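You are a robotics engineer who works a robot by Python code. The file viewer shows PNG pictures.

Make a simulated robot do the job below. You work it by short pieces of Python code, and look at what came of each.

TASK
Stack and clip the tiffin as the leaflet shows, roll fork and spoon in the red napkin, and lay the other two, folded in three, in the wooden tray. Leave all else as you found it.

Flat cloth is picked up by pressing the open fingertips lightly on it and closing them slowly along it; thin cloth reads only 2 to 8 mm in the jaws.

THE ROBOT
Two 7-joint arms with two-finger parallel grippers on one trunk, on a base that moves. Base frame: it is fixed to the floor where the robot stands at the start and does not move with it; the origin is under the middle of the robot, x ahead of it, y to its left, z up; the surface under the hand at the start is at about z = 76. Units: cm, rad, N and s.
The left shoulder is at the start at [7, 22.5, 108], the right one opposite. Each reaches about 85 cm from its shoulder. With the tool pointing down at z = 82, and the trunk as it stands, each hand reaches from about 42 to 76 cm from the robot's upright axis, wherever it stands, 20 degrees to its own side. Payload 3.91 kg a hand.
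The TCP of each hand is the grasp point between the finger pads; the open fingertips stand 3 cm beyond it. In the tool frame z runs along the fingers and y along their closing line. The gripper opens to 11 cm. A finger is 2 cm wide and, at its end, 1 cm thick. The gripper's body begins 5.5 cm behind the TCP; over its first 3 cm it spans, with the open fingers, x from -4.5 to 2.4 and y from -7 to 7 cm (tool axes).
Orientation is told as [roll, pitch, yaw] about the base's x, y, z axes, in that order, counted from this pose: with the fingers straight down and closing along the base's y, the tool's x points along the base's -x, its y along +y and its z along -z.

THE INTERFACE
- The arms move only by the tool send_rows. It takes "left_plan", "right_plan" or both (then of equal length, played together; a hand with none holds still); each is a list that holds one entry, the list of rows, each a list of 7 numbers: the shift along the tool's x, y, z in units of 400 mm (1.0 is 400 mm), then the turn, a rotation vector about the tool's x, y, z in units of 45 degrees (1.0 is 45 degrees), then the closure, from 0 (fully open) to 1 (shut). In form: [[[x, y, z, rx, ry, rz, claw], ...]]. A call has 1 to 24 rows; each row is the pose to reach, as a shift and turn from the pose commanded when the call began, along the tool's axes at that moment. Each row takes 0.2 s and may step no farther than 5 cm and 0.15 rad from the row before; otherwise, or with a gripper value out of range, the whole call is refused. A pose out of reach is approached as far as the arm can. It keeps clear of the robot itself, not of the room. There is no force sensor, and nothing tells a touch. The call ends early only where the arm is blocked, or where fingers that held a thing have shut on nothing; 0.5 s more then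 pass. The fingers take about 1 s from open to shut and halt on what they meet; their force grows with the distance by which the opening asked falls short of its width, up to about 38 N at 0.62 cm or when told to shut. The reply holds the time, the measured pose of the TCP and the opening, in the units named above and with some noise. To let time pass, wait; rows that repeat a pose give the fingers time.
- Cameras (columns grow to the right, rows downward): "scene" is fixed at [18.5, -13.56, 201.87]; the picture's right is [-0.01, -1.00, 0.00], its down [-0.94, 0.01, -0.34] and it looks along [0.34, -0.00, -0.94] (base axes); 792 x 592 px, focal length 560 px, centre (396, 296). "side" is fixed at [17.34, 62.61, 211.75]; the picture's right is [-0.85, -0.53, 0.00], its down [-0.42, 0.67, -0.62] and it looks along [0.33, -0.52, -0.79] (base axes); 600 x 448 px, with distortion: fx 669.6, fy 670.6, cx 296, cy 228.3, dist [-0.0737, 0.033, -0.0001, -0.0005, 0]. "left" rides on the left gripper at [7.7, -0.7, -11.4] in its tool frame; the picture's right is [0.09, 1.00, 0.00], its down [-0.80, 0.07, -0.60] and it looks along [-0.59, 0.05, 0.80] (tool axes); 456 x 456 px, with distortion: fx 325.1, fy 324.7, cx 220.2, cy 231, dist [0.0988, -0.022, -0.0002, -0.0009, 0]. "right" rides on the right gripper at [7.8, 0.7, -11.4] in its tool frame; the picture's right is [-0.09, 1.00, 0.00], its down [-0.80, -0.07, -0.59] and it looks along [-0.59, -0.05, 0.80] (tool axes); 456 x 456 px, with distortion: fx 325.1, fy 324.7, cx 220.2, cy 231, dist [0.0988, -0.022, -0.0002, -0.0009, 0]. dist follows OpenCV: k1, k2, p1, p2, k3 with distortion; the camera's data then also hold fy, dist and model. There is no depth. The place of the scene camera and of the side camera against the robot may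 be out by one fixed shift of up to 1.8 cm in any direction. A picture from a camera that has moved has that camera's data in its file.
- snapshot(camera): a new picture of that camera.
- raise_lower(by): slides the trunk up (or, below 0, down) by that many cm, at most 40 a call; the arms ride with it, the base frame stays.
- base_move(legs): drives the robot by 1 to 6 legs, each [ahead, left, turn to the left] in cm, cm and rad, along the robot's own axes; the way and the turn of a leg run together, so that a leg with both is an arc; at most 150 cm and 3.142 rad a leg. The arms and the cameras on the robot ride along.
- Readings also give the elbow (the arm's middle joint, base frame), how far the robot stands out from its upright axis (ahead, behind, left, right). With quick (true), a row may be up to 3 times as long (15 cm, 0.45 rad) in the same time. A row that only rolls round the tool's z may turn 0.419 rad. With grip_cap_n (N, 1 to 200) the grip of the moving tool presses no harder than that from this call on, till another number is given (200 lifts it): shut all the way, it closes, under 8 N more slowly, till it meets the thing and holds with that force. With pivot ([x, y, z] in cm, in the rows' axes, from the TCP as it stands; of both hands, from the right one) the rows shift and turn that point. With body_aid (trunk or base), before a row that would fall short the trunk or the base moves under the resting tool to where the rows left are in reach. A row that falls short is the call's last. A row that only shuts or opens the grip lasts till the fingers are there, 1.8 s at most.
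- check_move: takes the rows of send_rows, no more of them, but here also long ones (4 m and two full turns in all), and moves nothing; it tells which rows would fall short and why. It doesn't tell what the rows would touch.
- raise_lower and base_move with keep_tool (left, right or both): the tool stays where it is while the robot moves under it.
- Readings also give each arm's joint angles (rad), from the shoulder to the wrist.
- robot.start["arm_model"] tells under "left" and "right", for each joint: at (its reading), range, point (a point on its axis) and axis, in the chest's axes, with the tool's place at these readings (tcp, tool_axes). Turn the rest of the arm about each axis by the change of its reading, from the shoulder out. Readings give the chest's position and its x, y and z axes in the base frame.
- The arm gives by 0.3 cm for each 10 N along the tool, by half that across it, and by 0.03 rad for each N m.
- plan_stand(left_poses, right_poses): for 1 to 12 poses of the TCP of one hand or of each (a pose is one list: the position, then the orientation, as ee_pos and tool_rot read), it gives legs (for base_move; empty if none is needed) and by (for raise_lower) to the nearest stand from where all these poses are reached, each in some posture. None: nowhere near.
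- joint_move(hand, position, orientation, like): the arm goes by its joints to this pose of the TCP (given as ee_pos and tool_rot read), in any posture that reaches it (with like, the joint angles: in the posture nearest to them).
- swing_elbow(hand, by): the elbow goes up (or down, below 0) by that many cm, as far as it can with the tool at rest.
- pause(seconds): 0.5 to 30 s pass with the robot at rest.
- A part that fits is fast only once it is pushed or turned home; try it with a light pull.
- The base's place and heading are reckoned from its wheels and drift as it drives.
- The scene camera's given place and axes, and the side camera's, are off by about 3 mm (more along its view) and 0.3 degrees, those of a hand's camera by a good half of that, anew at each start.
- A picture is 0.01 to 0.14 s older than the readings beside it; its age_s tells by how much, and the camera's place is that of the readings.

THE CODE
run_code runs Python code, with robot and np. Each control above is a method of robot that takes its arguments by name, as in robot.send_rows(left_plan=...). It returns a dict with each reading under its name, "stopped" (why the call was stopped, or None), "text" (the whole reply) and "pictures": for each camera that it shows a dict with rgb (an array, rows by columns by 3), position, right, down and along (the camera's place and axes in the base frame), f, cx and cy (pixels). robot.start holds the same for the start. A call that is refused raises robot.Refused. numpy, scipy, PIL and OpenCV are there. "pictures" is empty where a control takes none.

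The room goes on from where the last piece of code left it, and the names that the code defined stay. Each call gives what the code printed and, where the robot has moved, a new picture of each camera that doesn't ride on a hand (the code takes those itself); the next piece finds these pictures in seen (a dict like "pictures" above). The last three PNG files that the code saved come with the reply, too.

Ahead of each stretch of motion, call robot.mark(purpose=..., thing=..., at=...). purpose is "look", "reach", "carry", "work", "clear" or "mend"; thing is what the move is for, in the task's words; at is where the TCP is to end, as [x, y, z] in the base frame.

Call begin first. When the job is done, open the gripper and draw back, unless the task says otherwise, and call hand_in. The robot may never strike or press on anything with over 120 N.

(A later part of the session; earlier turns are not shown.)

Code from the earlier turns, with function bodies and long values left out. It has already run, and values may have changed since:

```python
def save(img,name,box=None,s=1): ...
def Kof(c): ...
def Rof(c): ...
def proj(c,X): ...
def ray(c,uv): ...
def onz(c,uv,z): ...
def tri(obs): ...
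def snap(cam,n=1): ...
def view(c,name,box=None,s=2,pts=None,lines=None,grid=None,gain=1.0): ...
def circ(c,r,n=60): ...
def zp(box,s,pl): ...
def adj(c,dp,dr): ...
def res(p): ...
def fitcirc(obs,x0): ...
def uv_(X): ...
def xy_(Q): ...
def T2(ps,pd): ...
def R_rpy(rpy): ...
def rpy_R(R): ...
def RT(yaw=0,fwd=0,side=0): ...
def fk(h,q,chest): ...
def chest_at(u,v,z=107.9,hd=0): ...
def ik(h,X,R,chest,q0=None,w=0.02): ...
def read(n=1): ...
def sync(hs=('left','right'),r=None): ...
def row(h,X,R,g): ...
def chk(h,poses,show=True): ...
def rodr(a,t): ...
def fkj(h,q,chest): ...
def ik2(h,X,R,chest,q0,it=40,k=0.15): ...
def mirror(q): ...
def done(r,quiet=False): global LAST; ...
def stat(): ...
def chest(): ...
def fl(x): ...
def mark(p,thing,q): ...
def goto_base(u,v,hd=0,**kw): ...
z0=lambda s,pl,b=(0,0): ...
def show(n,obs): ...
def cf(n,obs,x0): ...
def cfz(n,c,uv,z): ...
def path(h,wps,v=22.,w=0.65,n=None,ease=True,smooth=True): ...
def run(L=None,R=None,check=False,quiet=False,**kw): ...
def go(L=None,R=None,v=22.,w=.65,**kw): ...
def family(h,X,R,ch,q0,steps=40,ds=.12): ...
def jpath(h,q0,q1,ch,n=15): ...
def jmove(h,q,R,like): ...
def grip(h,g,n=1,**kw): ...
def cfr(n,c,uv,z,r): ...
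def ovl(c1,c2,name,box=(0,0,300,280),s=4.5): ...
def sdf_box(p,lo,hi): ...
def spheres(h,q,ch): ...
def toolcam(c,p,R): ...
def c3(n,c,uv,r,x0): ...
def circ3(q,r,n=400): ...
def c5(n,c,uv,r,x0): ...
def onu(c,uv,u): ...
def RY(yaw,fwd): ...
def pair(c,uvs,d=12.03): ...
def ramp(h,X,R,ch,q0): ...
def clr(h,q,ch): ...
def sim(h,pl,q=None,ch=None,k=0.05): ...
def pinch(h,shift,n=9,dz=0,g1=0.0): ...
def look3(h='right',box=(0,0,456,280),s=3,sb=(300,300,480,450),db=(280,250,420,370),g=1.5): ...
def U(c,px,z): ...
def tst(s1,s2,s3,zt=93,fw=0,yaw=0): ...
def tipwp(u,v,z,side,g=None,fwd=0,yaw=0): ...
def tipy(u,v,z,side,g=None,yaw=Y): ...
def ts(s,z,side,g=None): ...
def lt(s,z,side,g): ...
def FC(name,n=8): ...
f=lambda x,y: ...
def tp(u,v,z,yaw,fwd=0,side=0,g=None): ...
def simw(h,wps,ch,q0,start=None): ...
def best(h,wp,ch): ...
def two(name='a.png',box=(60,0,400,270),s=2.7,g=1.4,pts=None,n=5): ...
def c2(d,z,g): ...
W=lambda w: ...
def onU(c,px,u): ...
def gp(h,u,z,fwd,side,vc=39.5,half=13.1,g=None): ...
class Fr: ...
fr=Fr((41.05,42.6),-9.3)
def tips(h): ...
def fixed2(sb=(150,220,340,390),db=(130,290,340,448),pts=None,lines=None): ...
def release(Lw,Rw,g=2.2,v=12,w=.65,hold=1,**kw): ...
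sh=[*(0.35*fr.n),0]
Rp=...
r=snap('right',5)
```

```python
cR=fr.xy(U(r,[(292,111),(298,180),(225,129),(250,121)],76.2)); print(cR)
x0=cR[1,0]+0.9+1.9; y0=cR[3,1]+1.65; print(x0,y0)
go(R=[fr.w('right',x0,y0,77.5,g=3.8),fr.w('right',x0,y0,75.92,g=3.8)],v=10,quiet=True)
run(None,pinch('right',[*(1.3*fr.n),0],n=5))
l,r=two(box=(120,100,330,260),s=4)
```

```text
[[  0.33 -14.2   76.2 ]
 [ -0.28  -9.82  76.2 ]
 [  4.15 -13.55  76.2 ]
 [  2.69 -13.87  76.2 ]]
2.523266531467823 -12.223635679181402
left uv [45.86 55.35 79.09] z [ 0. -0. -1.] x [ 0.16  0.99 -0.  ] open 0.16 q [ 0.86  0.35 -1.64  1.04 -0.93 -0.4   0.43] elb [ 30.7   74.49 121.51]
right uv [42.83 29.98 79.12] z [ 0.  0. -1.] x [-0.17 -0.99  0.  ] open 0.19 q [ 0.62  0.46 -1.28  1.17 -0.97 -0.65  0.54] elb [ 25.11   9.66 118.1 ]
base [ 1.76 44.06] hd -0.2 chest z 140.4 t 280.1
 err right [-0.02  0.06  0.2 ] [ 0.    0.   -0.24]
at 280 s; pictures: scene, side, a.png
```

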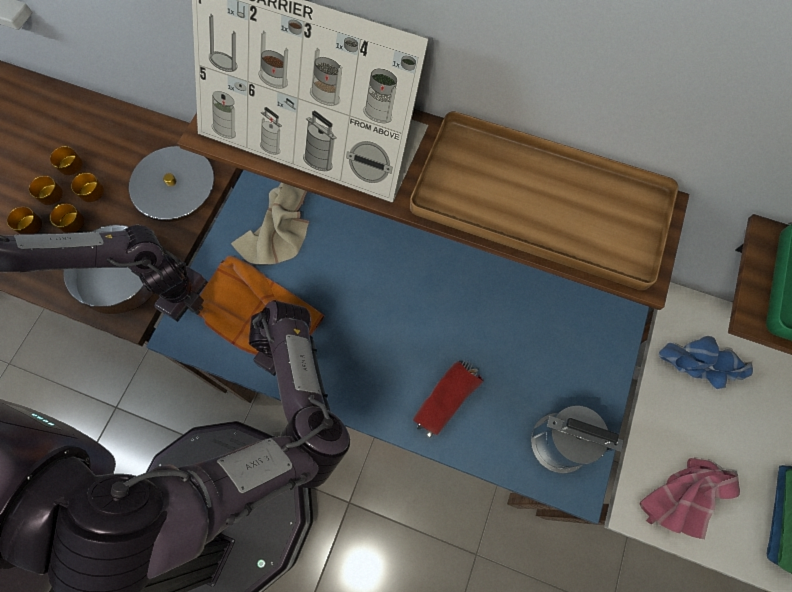

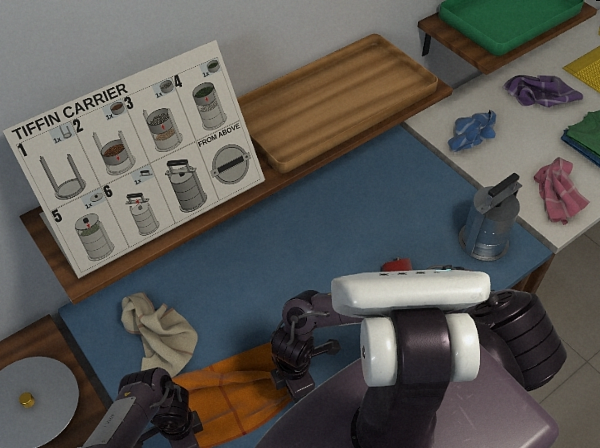

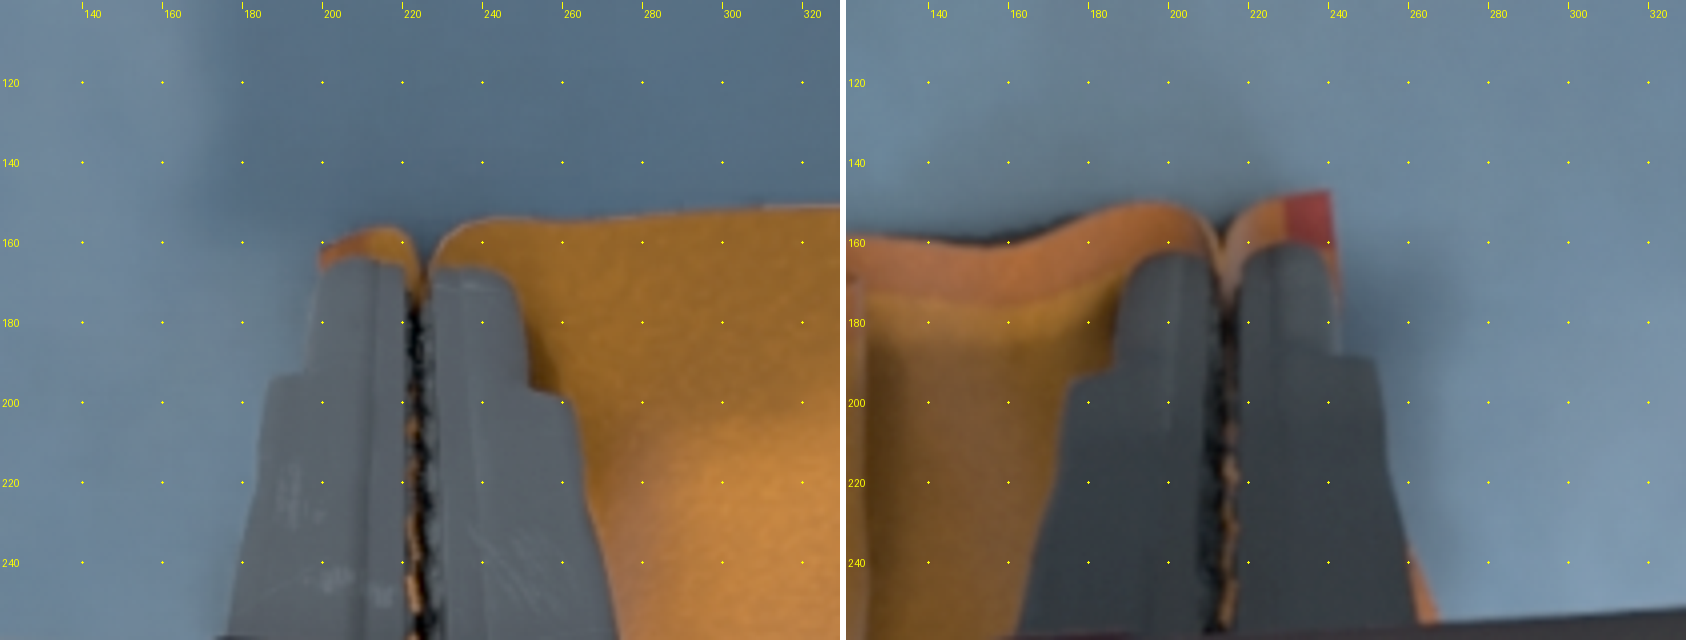

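```python
mark('work','orange napkin',[42,40,110])
Lw=[fr.w('left',3.2,13.4,80),gp('left',47,92,0,12,vc=40.5,half=12.7),gp('left',44,102,0,25,half=12.7),gp('left',42,108.5,0,30,half=12.7)]
Rw=[fr.w('right',4.4,-12.1,80),gp('right',46,92,0,12,vc=40.5,half=12.7),gp('right',44,101.5,0,25,half=12.7),gp('right',42,107.5,0,30,half=12.7)]
r_=go(L=Lw,R=Rw,check=True)
if 'every row' in r_['text']:
    go(L=Lw,R=Rw,v=22)
    l,r=two(box=(0,0,456,270),s=2); sc,sd=fixed2(sb=(130,250,310,390),db=(160,290,340,448))
```

```text
9 rows: every row is in reach
left uv [ 42.04  53.01 111.16] z [ 0.01 -0.5  -0.87] x [-0.    0.87 -0.5 ] open 0.16 q [ 1.01  0.95 -1.12  2.07 -1.25 -0.02  1.  ] elb [ 25.42  89.61 131.2 ]
right uv [ 41.99  25.7  110.15] z [ 0.    0.5  -0.87] x [-0.01 -0.87 -0.5 ] open 0.19 q [ 0.83  1.15 -0.94  2.04 -1.27  0.1   0.77] elb [ 19.37  -5.51 132.1 ]
base [ 1.75 44.06] hd -0.2 chest z 140.45 t 282.4
 err left [ 0.04 -0.19  0.06] [ 0.32 -0.2   0.24]
 err right [-0.01 -0.1   0.05] [-0.09  0.1  -0.31]
at 285 s; pictures: scene, side, a.png, b.png, c.png
```

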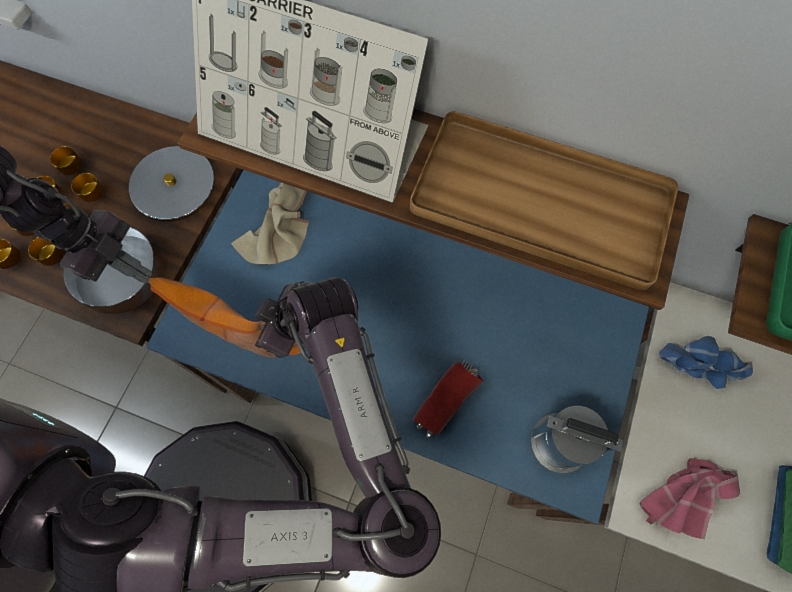

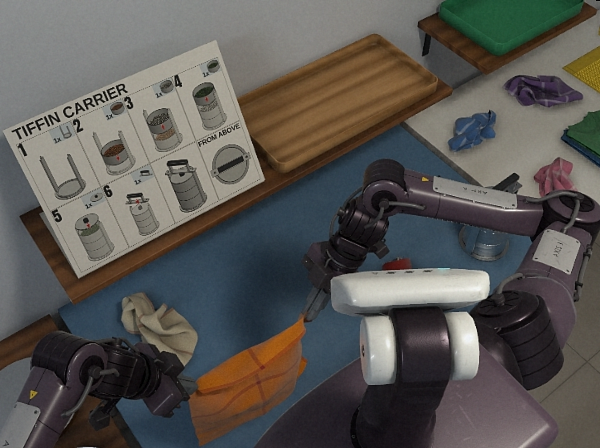

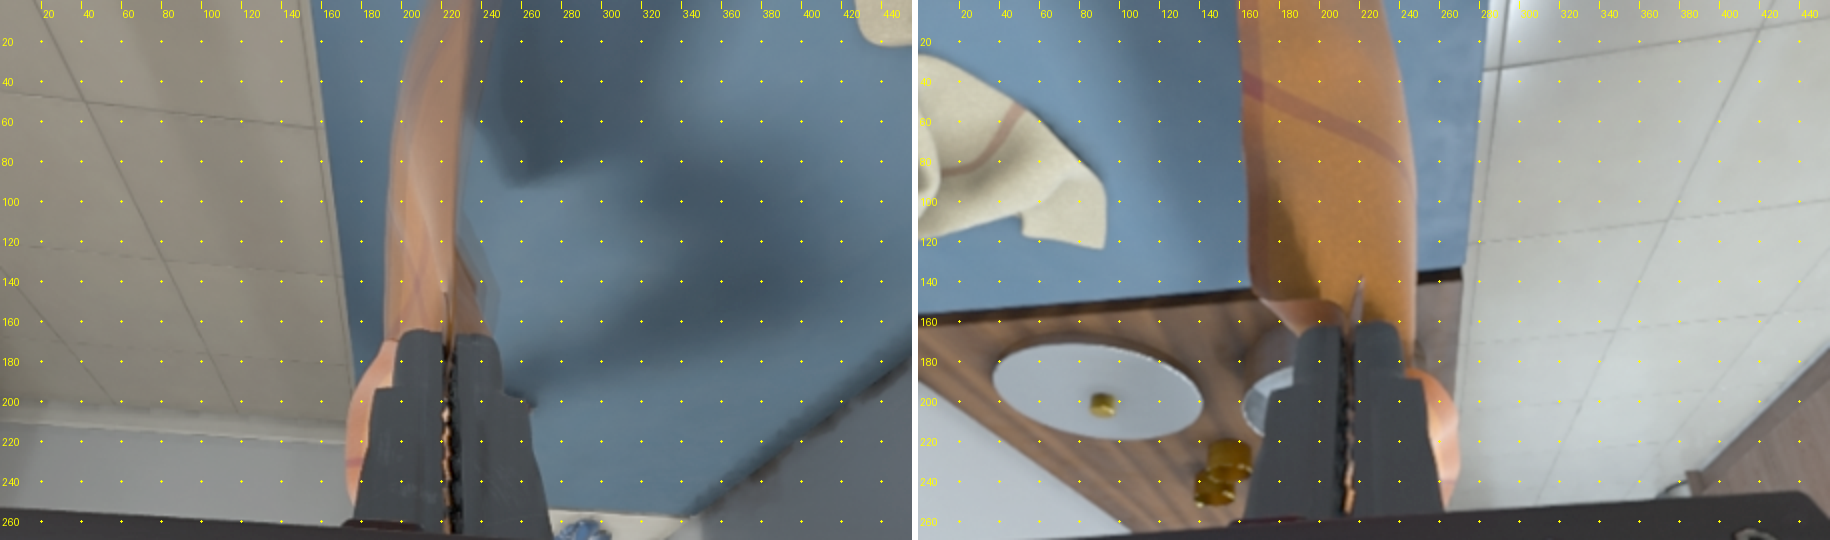

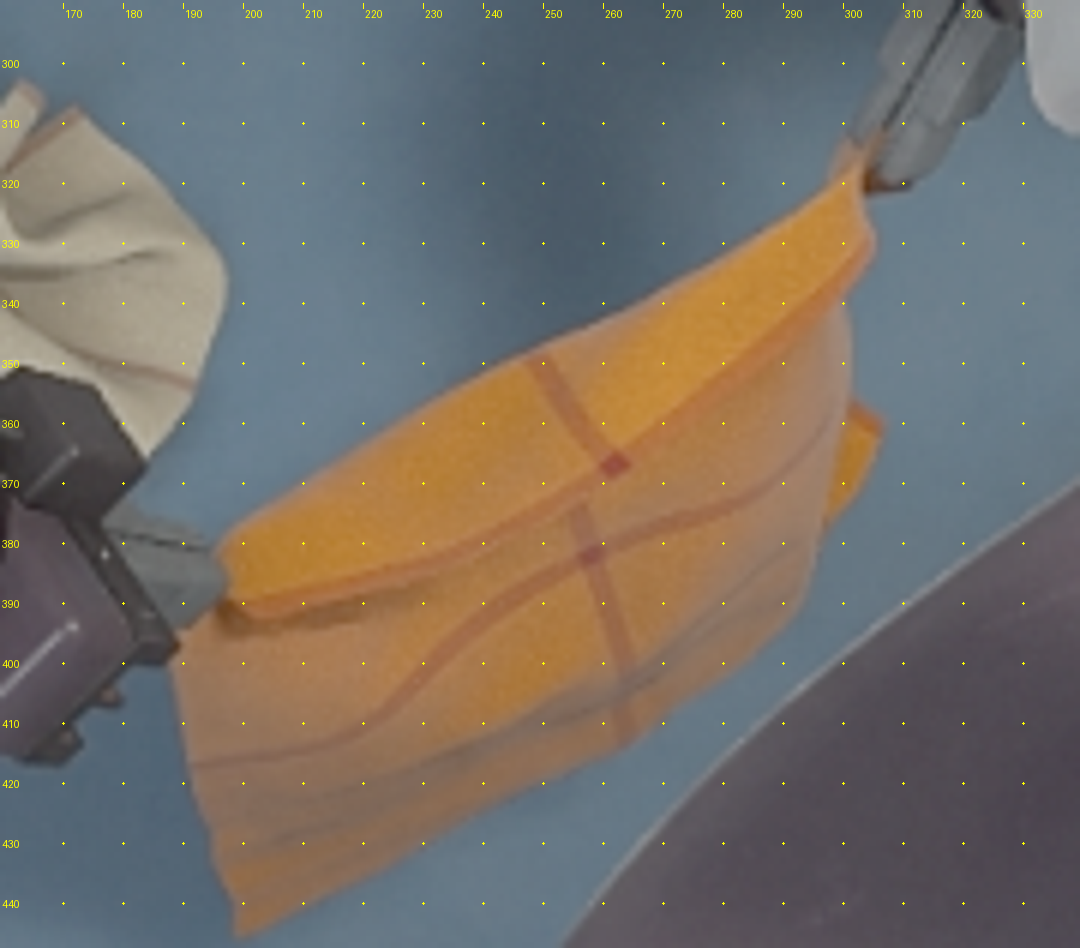

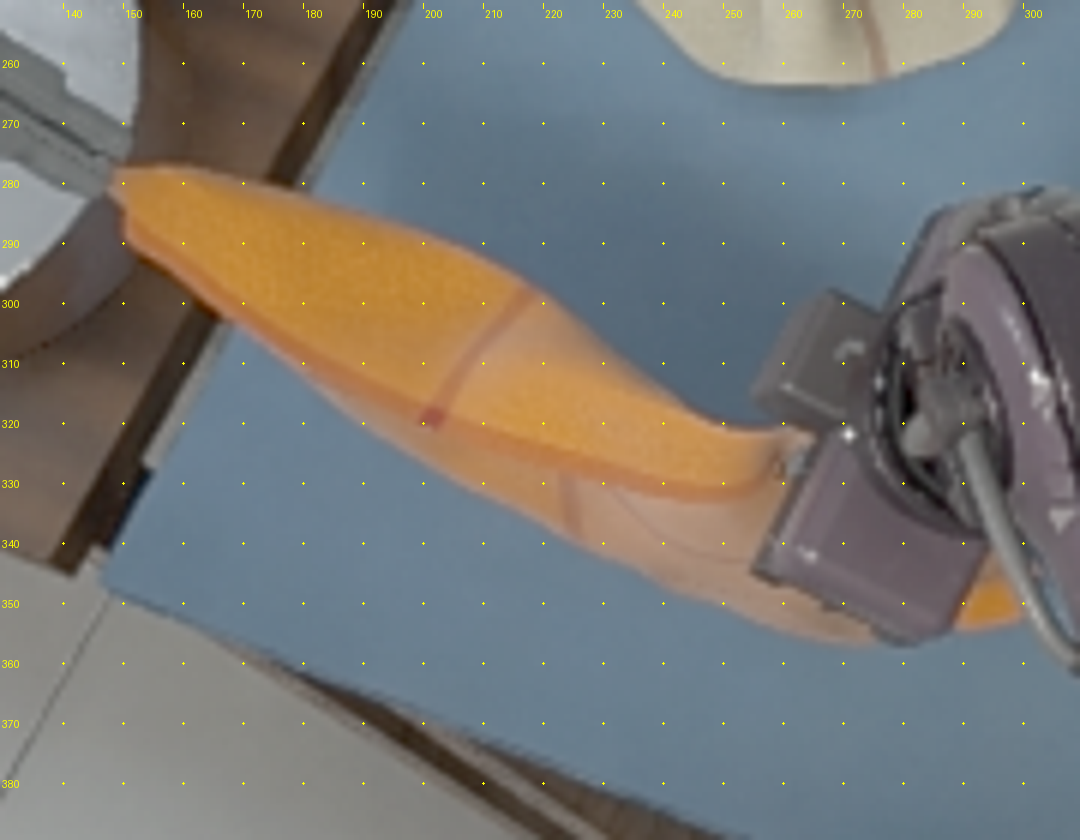

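```python
sd=FC('side',10); sc=FC('scene',8)
for u in (41,42,43,44): print(u,onU(sd,[(199,446),(191,417),(263.5,414),(258,382),(306,360)],u).round(1).tolist())
X,e=tri([(sc,(201.5,319)),(sd,(262,367))]); print('hem mid',uv_(X),e)
X,e=tri([(sc,(225,338)),(sd,(263.5,414))]); print('bottom mid?',uv_(X),e)
l=snap('left',6); r=snap('right',6)
view(l,'a.png',(150,0,300,200),5,gain=1.5,grid=20); view(sd,'b.png',(180,340,320,448),9,gain=1.9,grid=10)
```

```text
41 [[41.0, 53.6, 86.1], [41.0, 53.4, 100.1], [41.0, 38.7, 80.1], [41.0, 39.2, 96.1], [41.0, 27.8, 91.6]]
42 [[42.0, 53.4, 83.4], [42.0, 53.1, 97.7], [42.0, 38.2, 77.3], [42.0, 38.7, 93.7], [42.0, 27.0, 89.0]]
43 [[43.0, 53.1, 80.8], [43.0, 52.8, 95.3], [43.0, 37.6, 74.6], [43.0, 38.1, 91.3], [43.0, 26.2, 86.5]]
44 [[44.0, 52.8, 78.1], [44.0, 52.6, 93.0], [44.0, 37.0, 71.8], [44.0, 37.5, 88.8], [44.0, 25.4, 84.0]]
hem mid [ 38.8   39.4  106.25] [array([-0. ,  0.2]), array([-0.2, -0.1])]
bottom mid? [39.05 40.63 88.15] [array([-0.3,  4.4]), array([-3.8, -3. ])]
at 285 s; pictures: a.png, b.png
```

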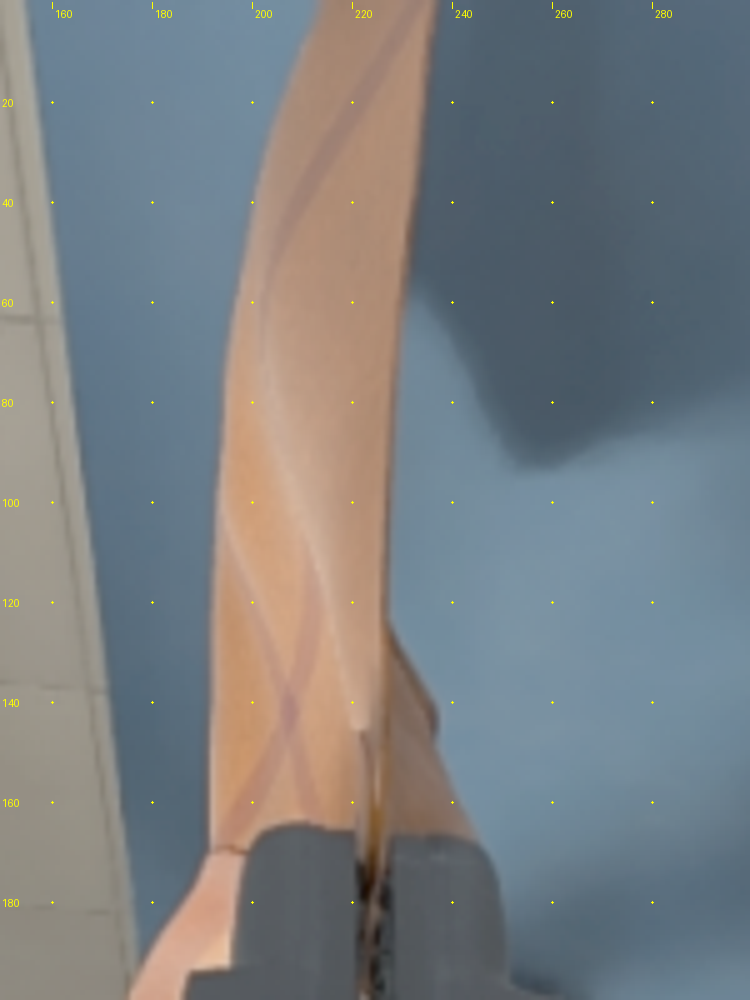

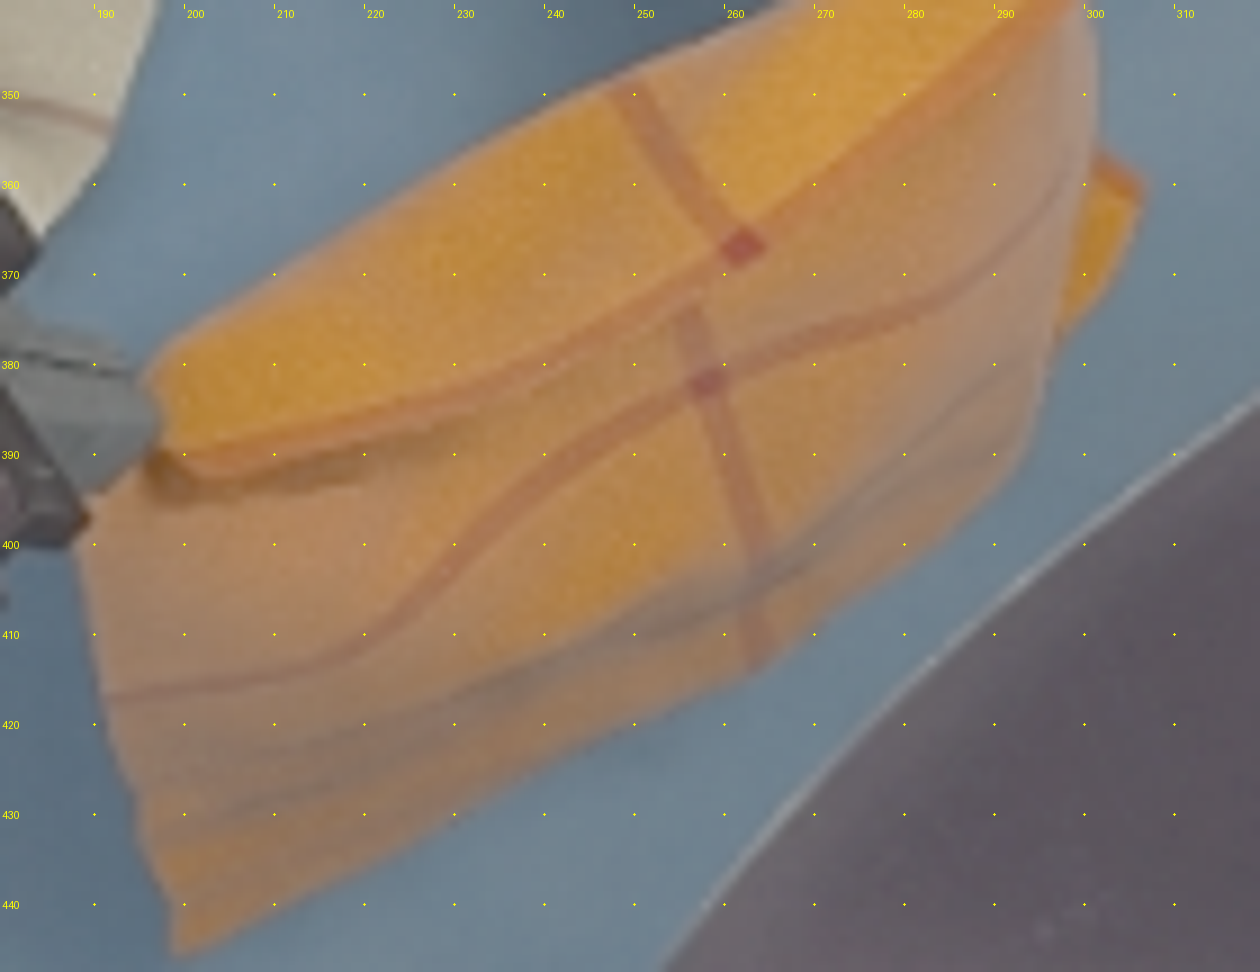

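```python
go(L=[gp('left',36,104.3,0,30,half=13.3)],R=[gp('right',36,103.3,0,30,half=13.3)],v=8)
l,r=two(box=(0,0,456,270),s=2); sc,sd=fixed2(sb=(120,270,310,400),db=(170,310,350,448))
```

```text
left uv [ 36.05  53.51 106.96] z [ 0.   -0.5  -0.87] x [-0.    0.87 -0.5 ] open 0.16 q [ 0.85  1.07 -1.17  2.22 -1.11 -0.14  0.96] elb [ 21.56  91.55 130.5 ]
right uv [ 35.97  25.19 105.95] z [ 0.    0.5  -0.87] x [-0.01 -0.87 -0.5 ] open 0.19 q [ 0.64  1.31 -0.98  2.19 -1.07  0.03  0.72] elb [ 15.02  -7.29 133.6 ]
base [ 1.76 44.06] hd -0.2 chest z 140.46 t 286.9
 err left [ 0.05 -0.29  0.06] [ 0.32 -0.2   0.18]
 err right [-0.03 -0.01  0.05] [-0.09  0.1  -0.31]
at 288 s; pictures: scene, side, a.png, b.png, c.png
```

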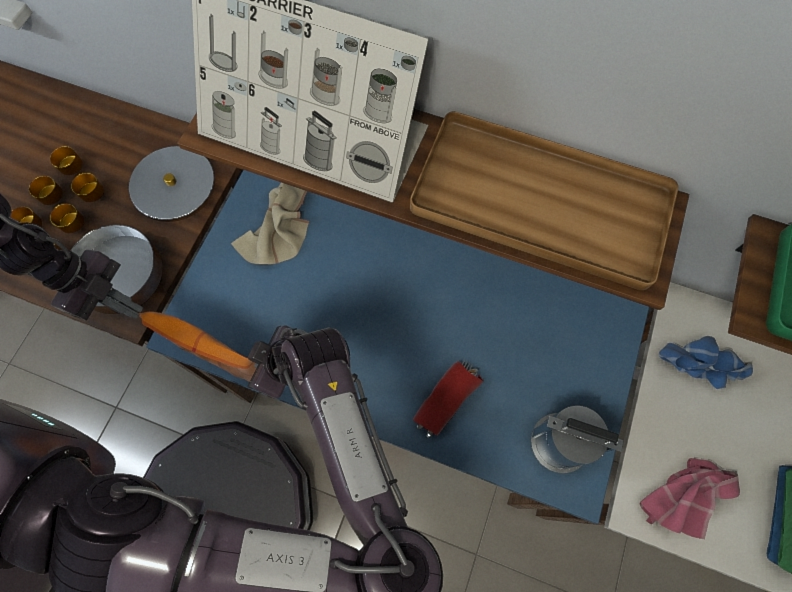

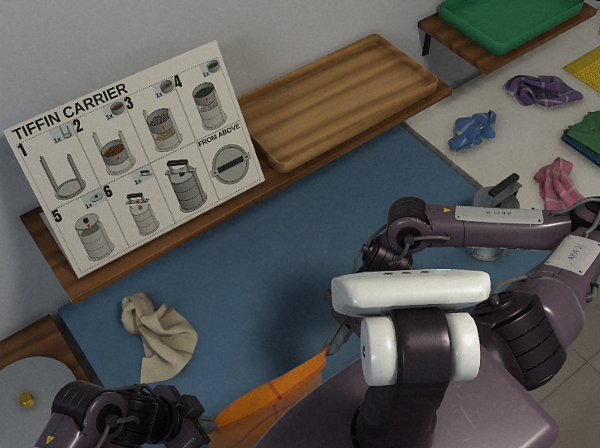

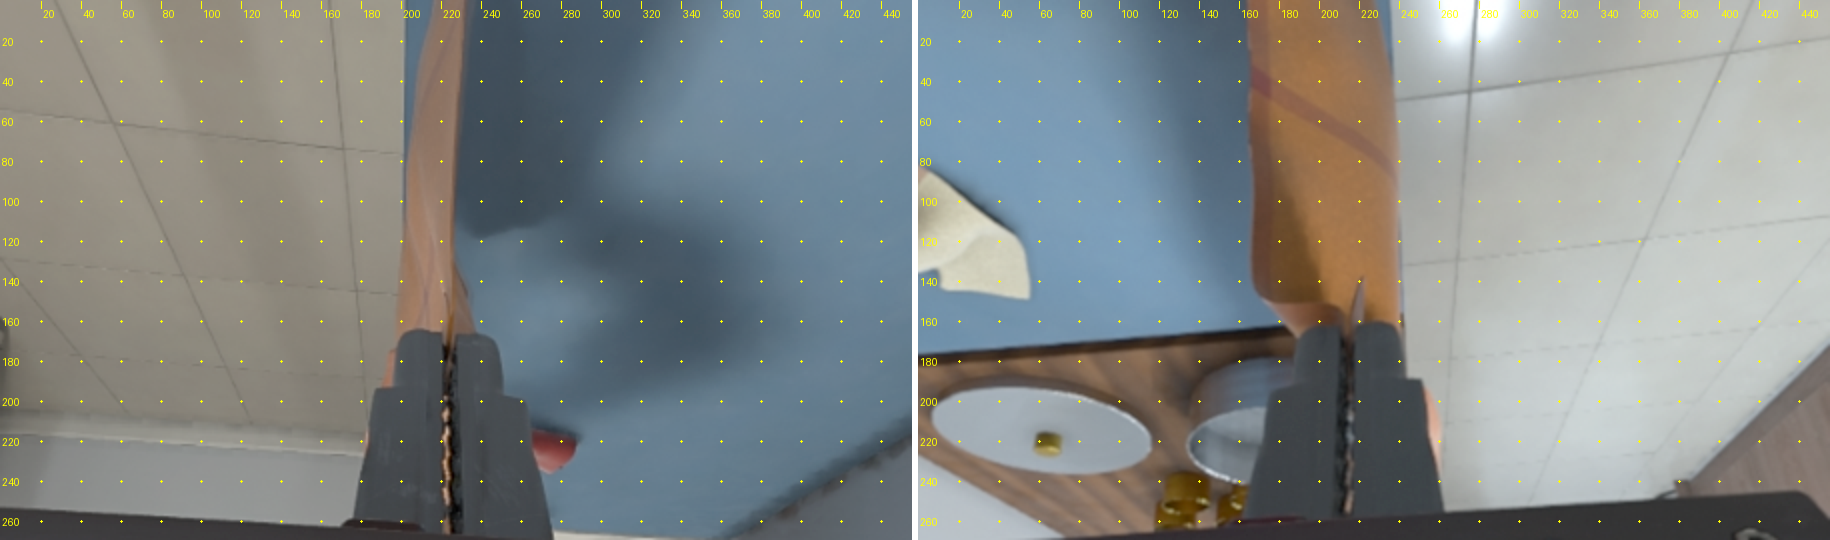

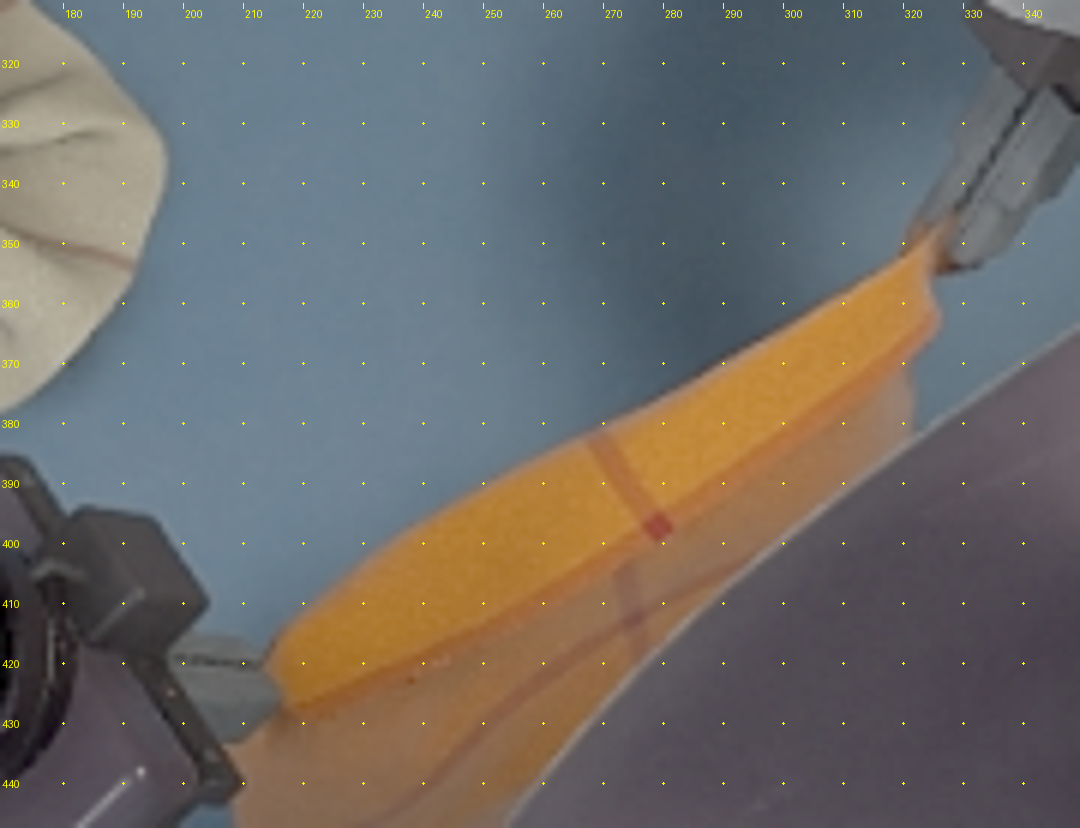

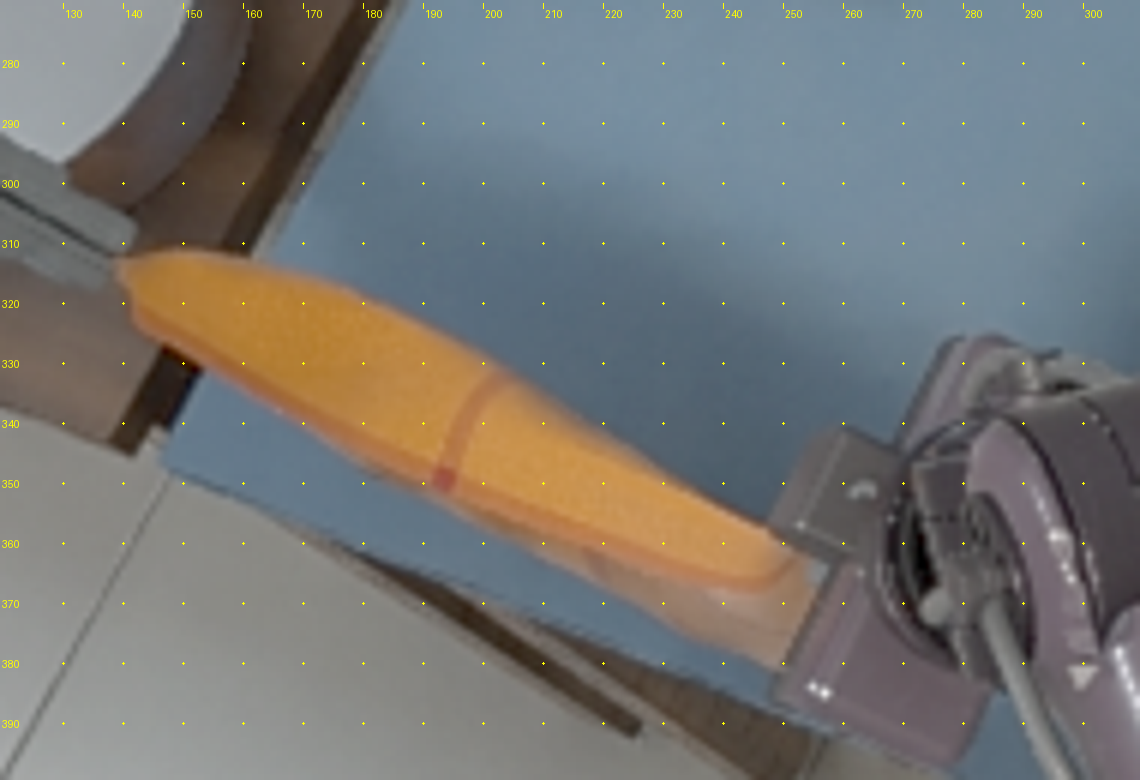

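```python
Rw=[gp('right',38,100.5,0,22,half=13.25),gp('right',43,97.7,3,12,half=13.15),gp('right',50,92.8,12,4,half=13.1),gp('right',55.5,88.3,22,0,half=13.05),gp('right',59,85,28,0,half=13.05)]
Lw=[gp('left',38,101.5,0,22,half=13.25),gp('left',43.4,98.6,3,12,half=13.15),gp('left',50.7,93.5,12,4,half=13.1),gp('left',56.4,88.7,22,0,half=13.05),gp('left',60.05,85,28,0,half=13.05)]
r_=go(L=Lw,R=Rw,check=True)
if 'every row' in r_['text']:
    go(L=Lw,R=Rw,v=13)
    l,r=two(box=(0,0,456,270),s=2); sc,sd=fixed2(sb=(150,230,340,400))
```

```text
9 rows: every row is in reach
left uv [58.71 52.39 87.71] z [ 0.47  0.   -0.88] x [0. 1. 0.] open 0.16 q [ 0.99  0.39 -1.67  1.21 -0.6  -0.67  0.52] elb [ 32.66  75.79 124.7 ]
right uv [57.62 26.44 87.66] z [ 0.47  0.   -0.88] x [ 0. -1.  0.] open 0.19 q [ 0.81  0.63 -1.43  1.34 -0.53 -0.68  0.22] elb [ 27.18   5.1  123.2 ]
base [ 1.76 44.06] hd -0.2 chest z 140.42 t 291.0
 err left [ 0.07 -0.16  0.06] [ 0.11  0.21 -0.05]
 err right [ 0.03 -0.01  0.01] [-0.    0.1   0.15]
at 291 s; pictures: scene, side, a.png, b.png, c.png
```

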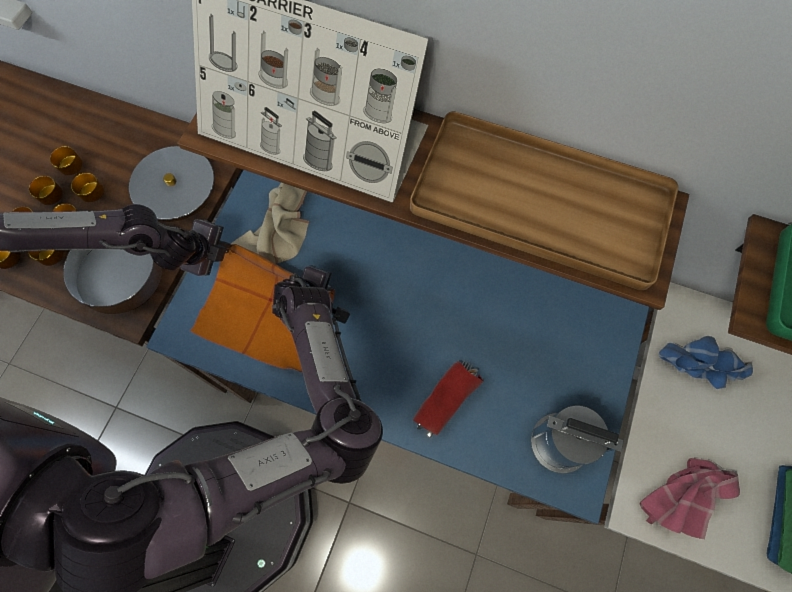

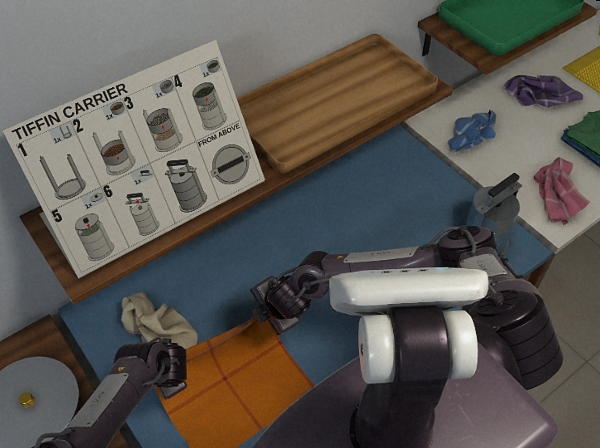

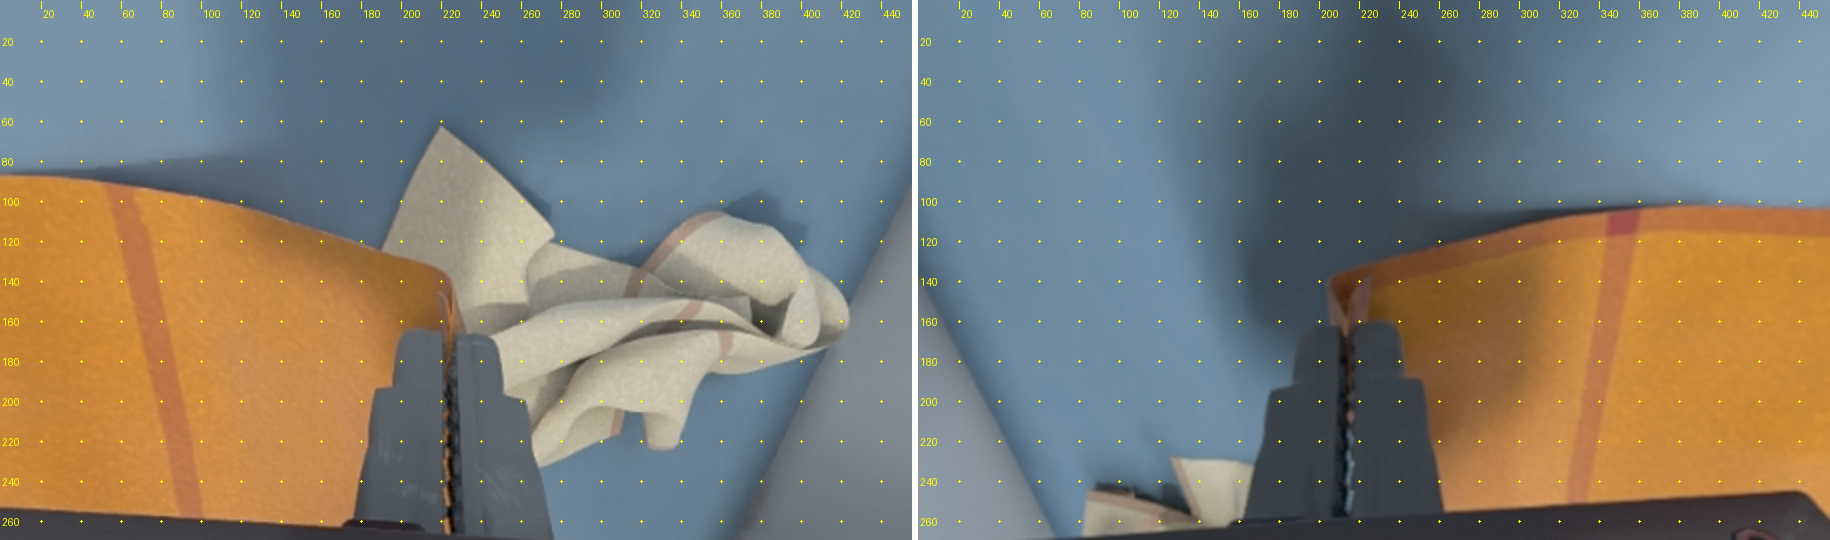

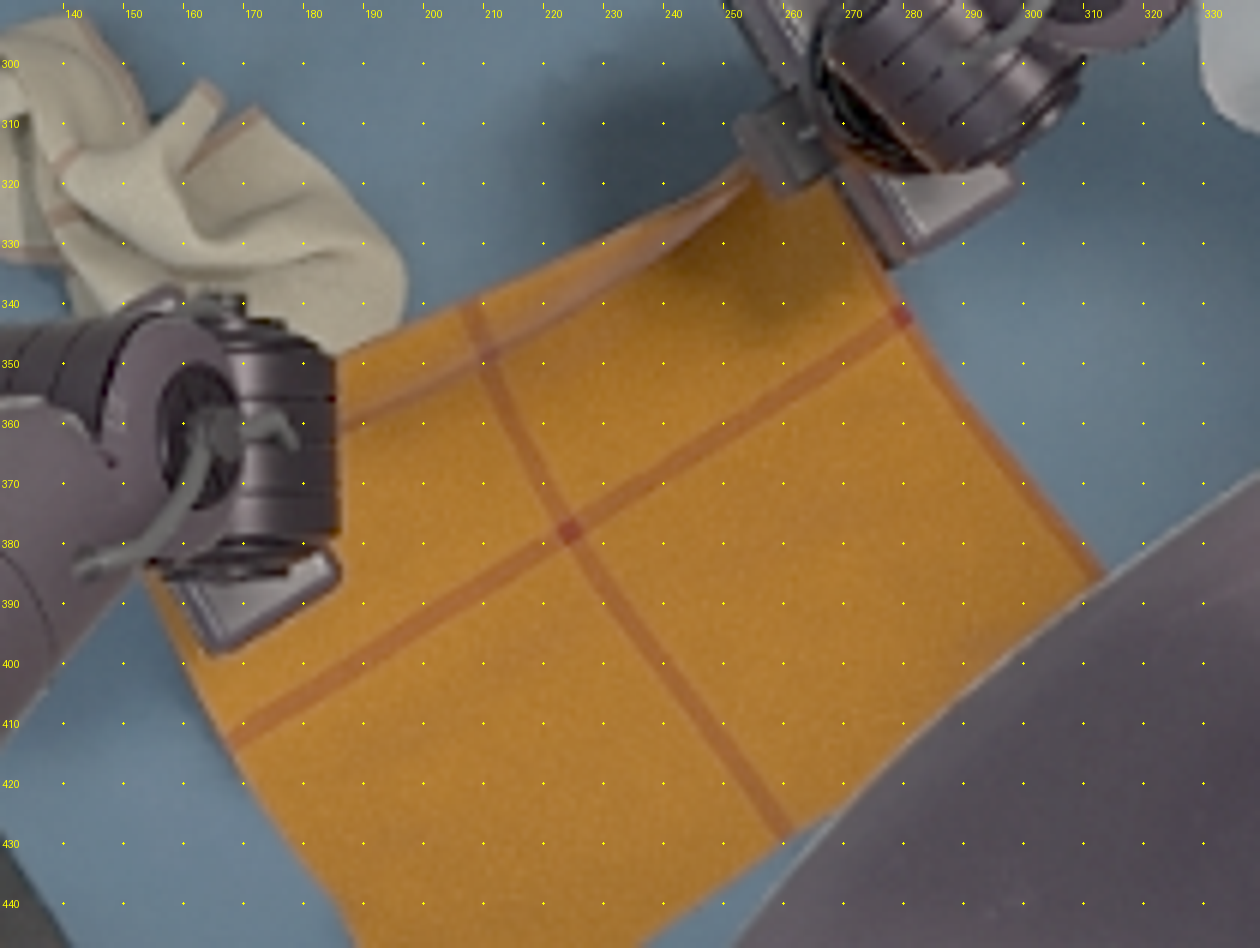

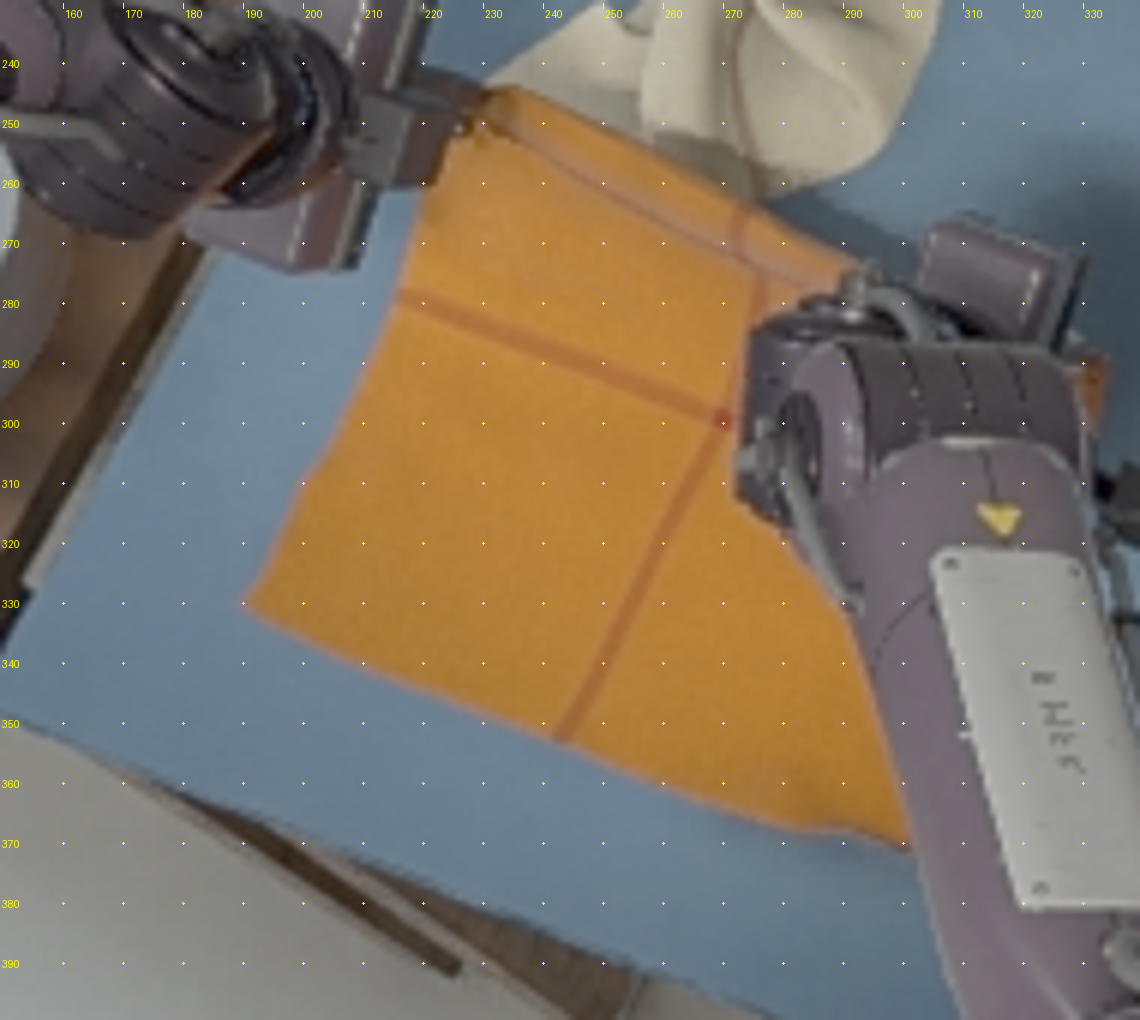

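```python
print('near edge',U(sc,[(189.5,329.5),(243,353.5),(280,367.5),(290,368),(301,372)],76.2))
X,e=tri([(sc,(270,299.5)),(sd,(224.5,378))]); print('centre',uv_(X),e)
X,e=tri([(sc,(215,278.5)),(sd,(168,413.5))]); print('left mid',uv_(X),e)
X,e=tri([(r,(352,110)),(sd,(279.7,342))]); print('right mid',uv_(X),e)
X,e=tri([(sc,(271,273)),(sd,(211,348.5))]); print('hem mid',uv_(X),e)
X,e=tri([(sc,(273.5,263.5)),(sd,(207.5,339.5))]); print('crest mid',uv_(X),e)
print('right edge',U(sd,[(281,341.5),(298,365),(313,385)],76.2))
print(tips('left'),tips('right'))
```

```text
near edge [[40.69 54.5  76.2 ]
 [39.92 40.16 76.2 ]
 [39.95 30.74 76.2 ]
 [40.66 28.55 76.2 ]
 [40.7  25.8  76.2 ]]
centre [54.25 39.98 76.28] [array([ 0. , -0.3]), array([0.2, 0.2])]
left mid [54.14 54.29 77.36] [array([ 0. , -0.1]), array([0.1, 0.1])]
right mid [54.44 25.13 76.34] [array([ 4.7, -2.2]), array([-1. , -0.6])]
hem mid [58.37 39.94 83.7 ] [array([ 0. , -0.4]), array([0.3, 0.3])]
crest mid [60.04 39.74 85.27] [array([-0. ,  0.4]), array([-0.3, -0.3])]
right edge [[54.18 24.69 76.2 ]
 [47.15 25.14 76.2 ]
 [41.34 25.41 76.2 ]]
[60.11 52.39 85.06] [59.02 26.44 85.01]
at 291 s; pictures: none, as the robot has not moved
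```

```python
fr=Fr((39.9,39.6),0)
Lw=[fr.w('left',x,12.95,z,f) for x,z,f in [(20.4,82.3,20),(18.4,81,10),(15.2,79.8,2),(13.2,78.6,-3),(13.7,77.2,-2),(14.45,76.5,0)]]
Rw=[fr.w('right',x,-13.1,z,f) for x,z,f in [(19.9,81.8,20),(18.6,80.4,10),(16.0,79.5,2),(14.3,78.5,-3),(14.8,77.2,-2),(15.5,76.5,0)]]
r_=go(L=Lw,R=Rw,check=True)
if 'every row' in r_['text']:
    mark('work','orange napkin',Rw[-1][0])
    go(L=Lw,R=Rw,v=9)
    l,r=two(box=(0,0,456,270),s=2); sc,sd=fixed2(sb=(150,230,340,400))
```

```text
6 rows: every row is in reach
left uv [54.67 52.26 79.3 ] z [-0.  0. -1.] x [-0.  1.  0.] open 0.16 q [ 0.92 -0.12 -1.55  0.19 -0.94 -0.21  0.24] elb [ 32.41  60.58 122.6 ]
right uv [55.66 26.46 79.39] z [ 0. -0. -1.] x [ 0. -1.  0.] open 0.19 q [ 0.89  0.13 -1.33  0.38 -0.95 -0.34  0.05] elb [ 32.2   19.35 121.9 ]
base [ 1.76 44.06] hd -0.2 chest z 140.42 t 293.6
 err left [ 0.32 -0.29 -0.2 ] [0.23 0.   0.06]
 err right [ 0.26 -0.04 -0.11] [-0.17 -0.    0.15]
at 294 s; pictures: scene, side, a.png, b.png, c.png
```

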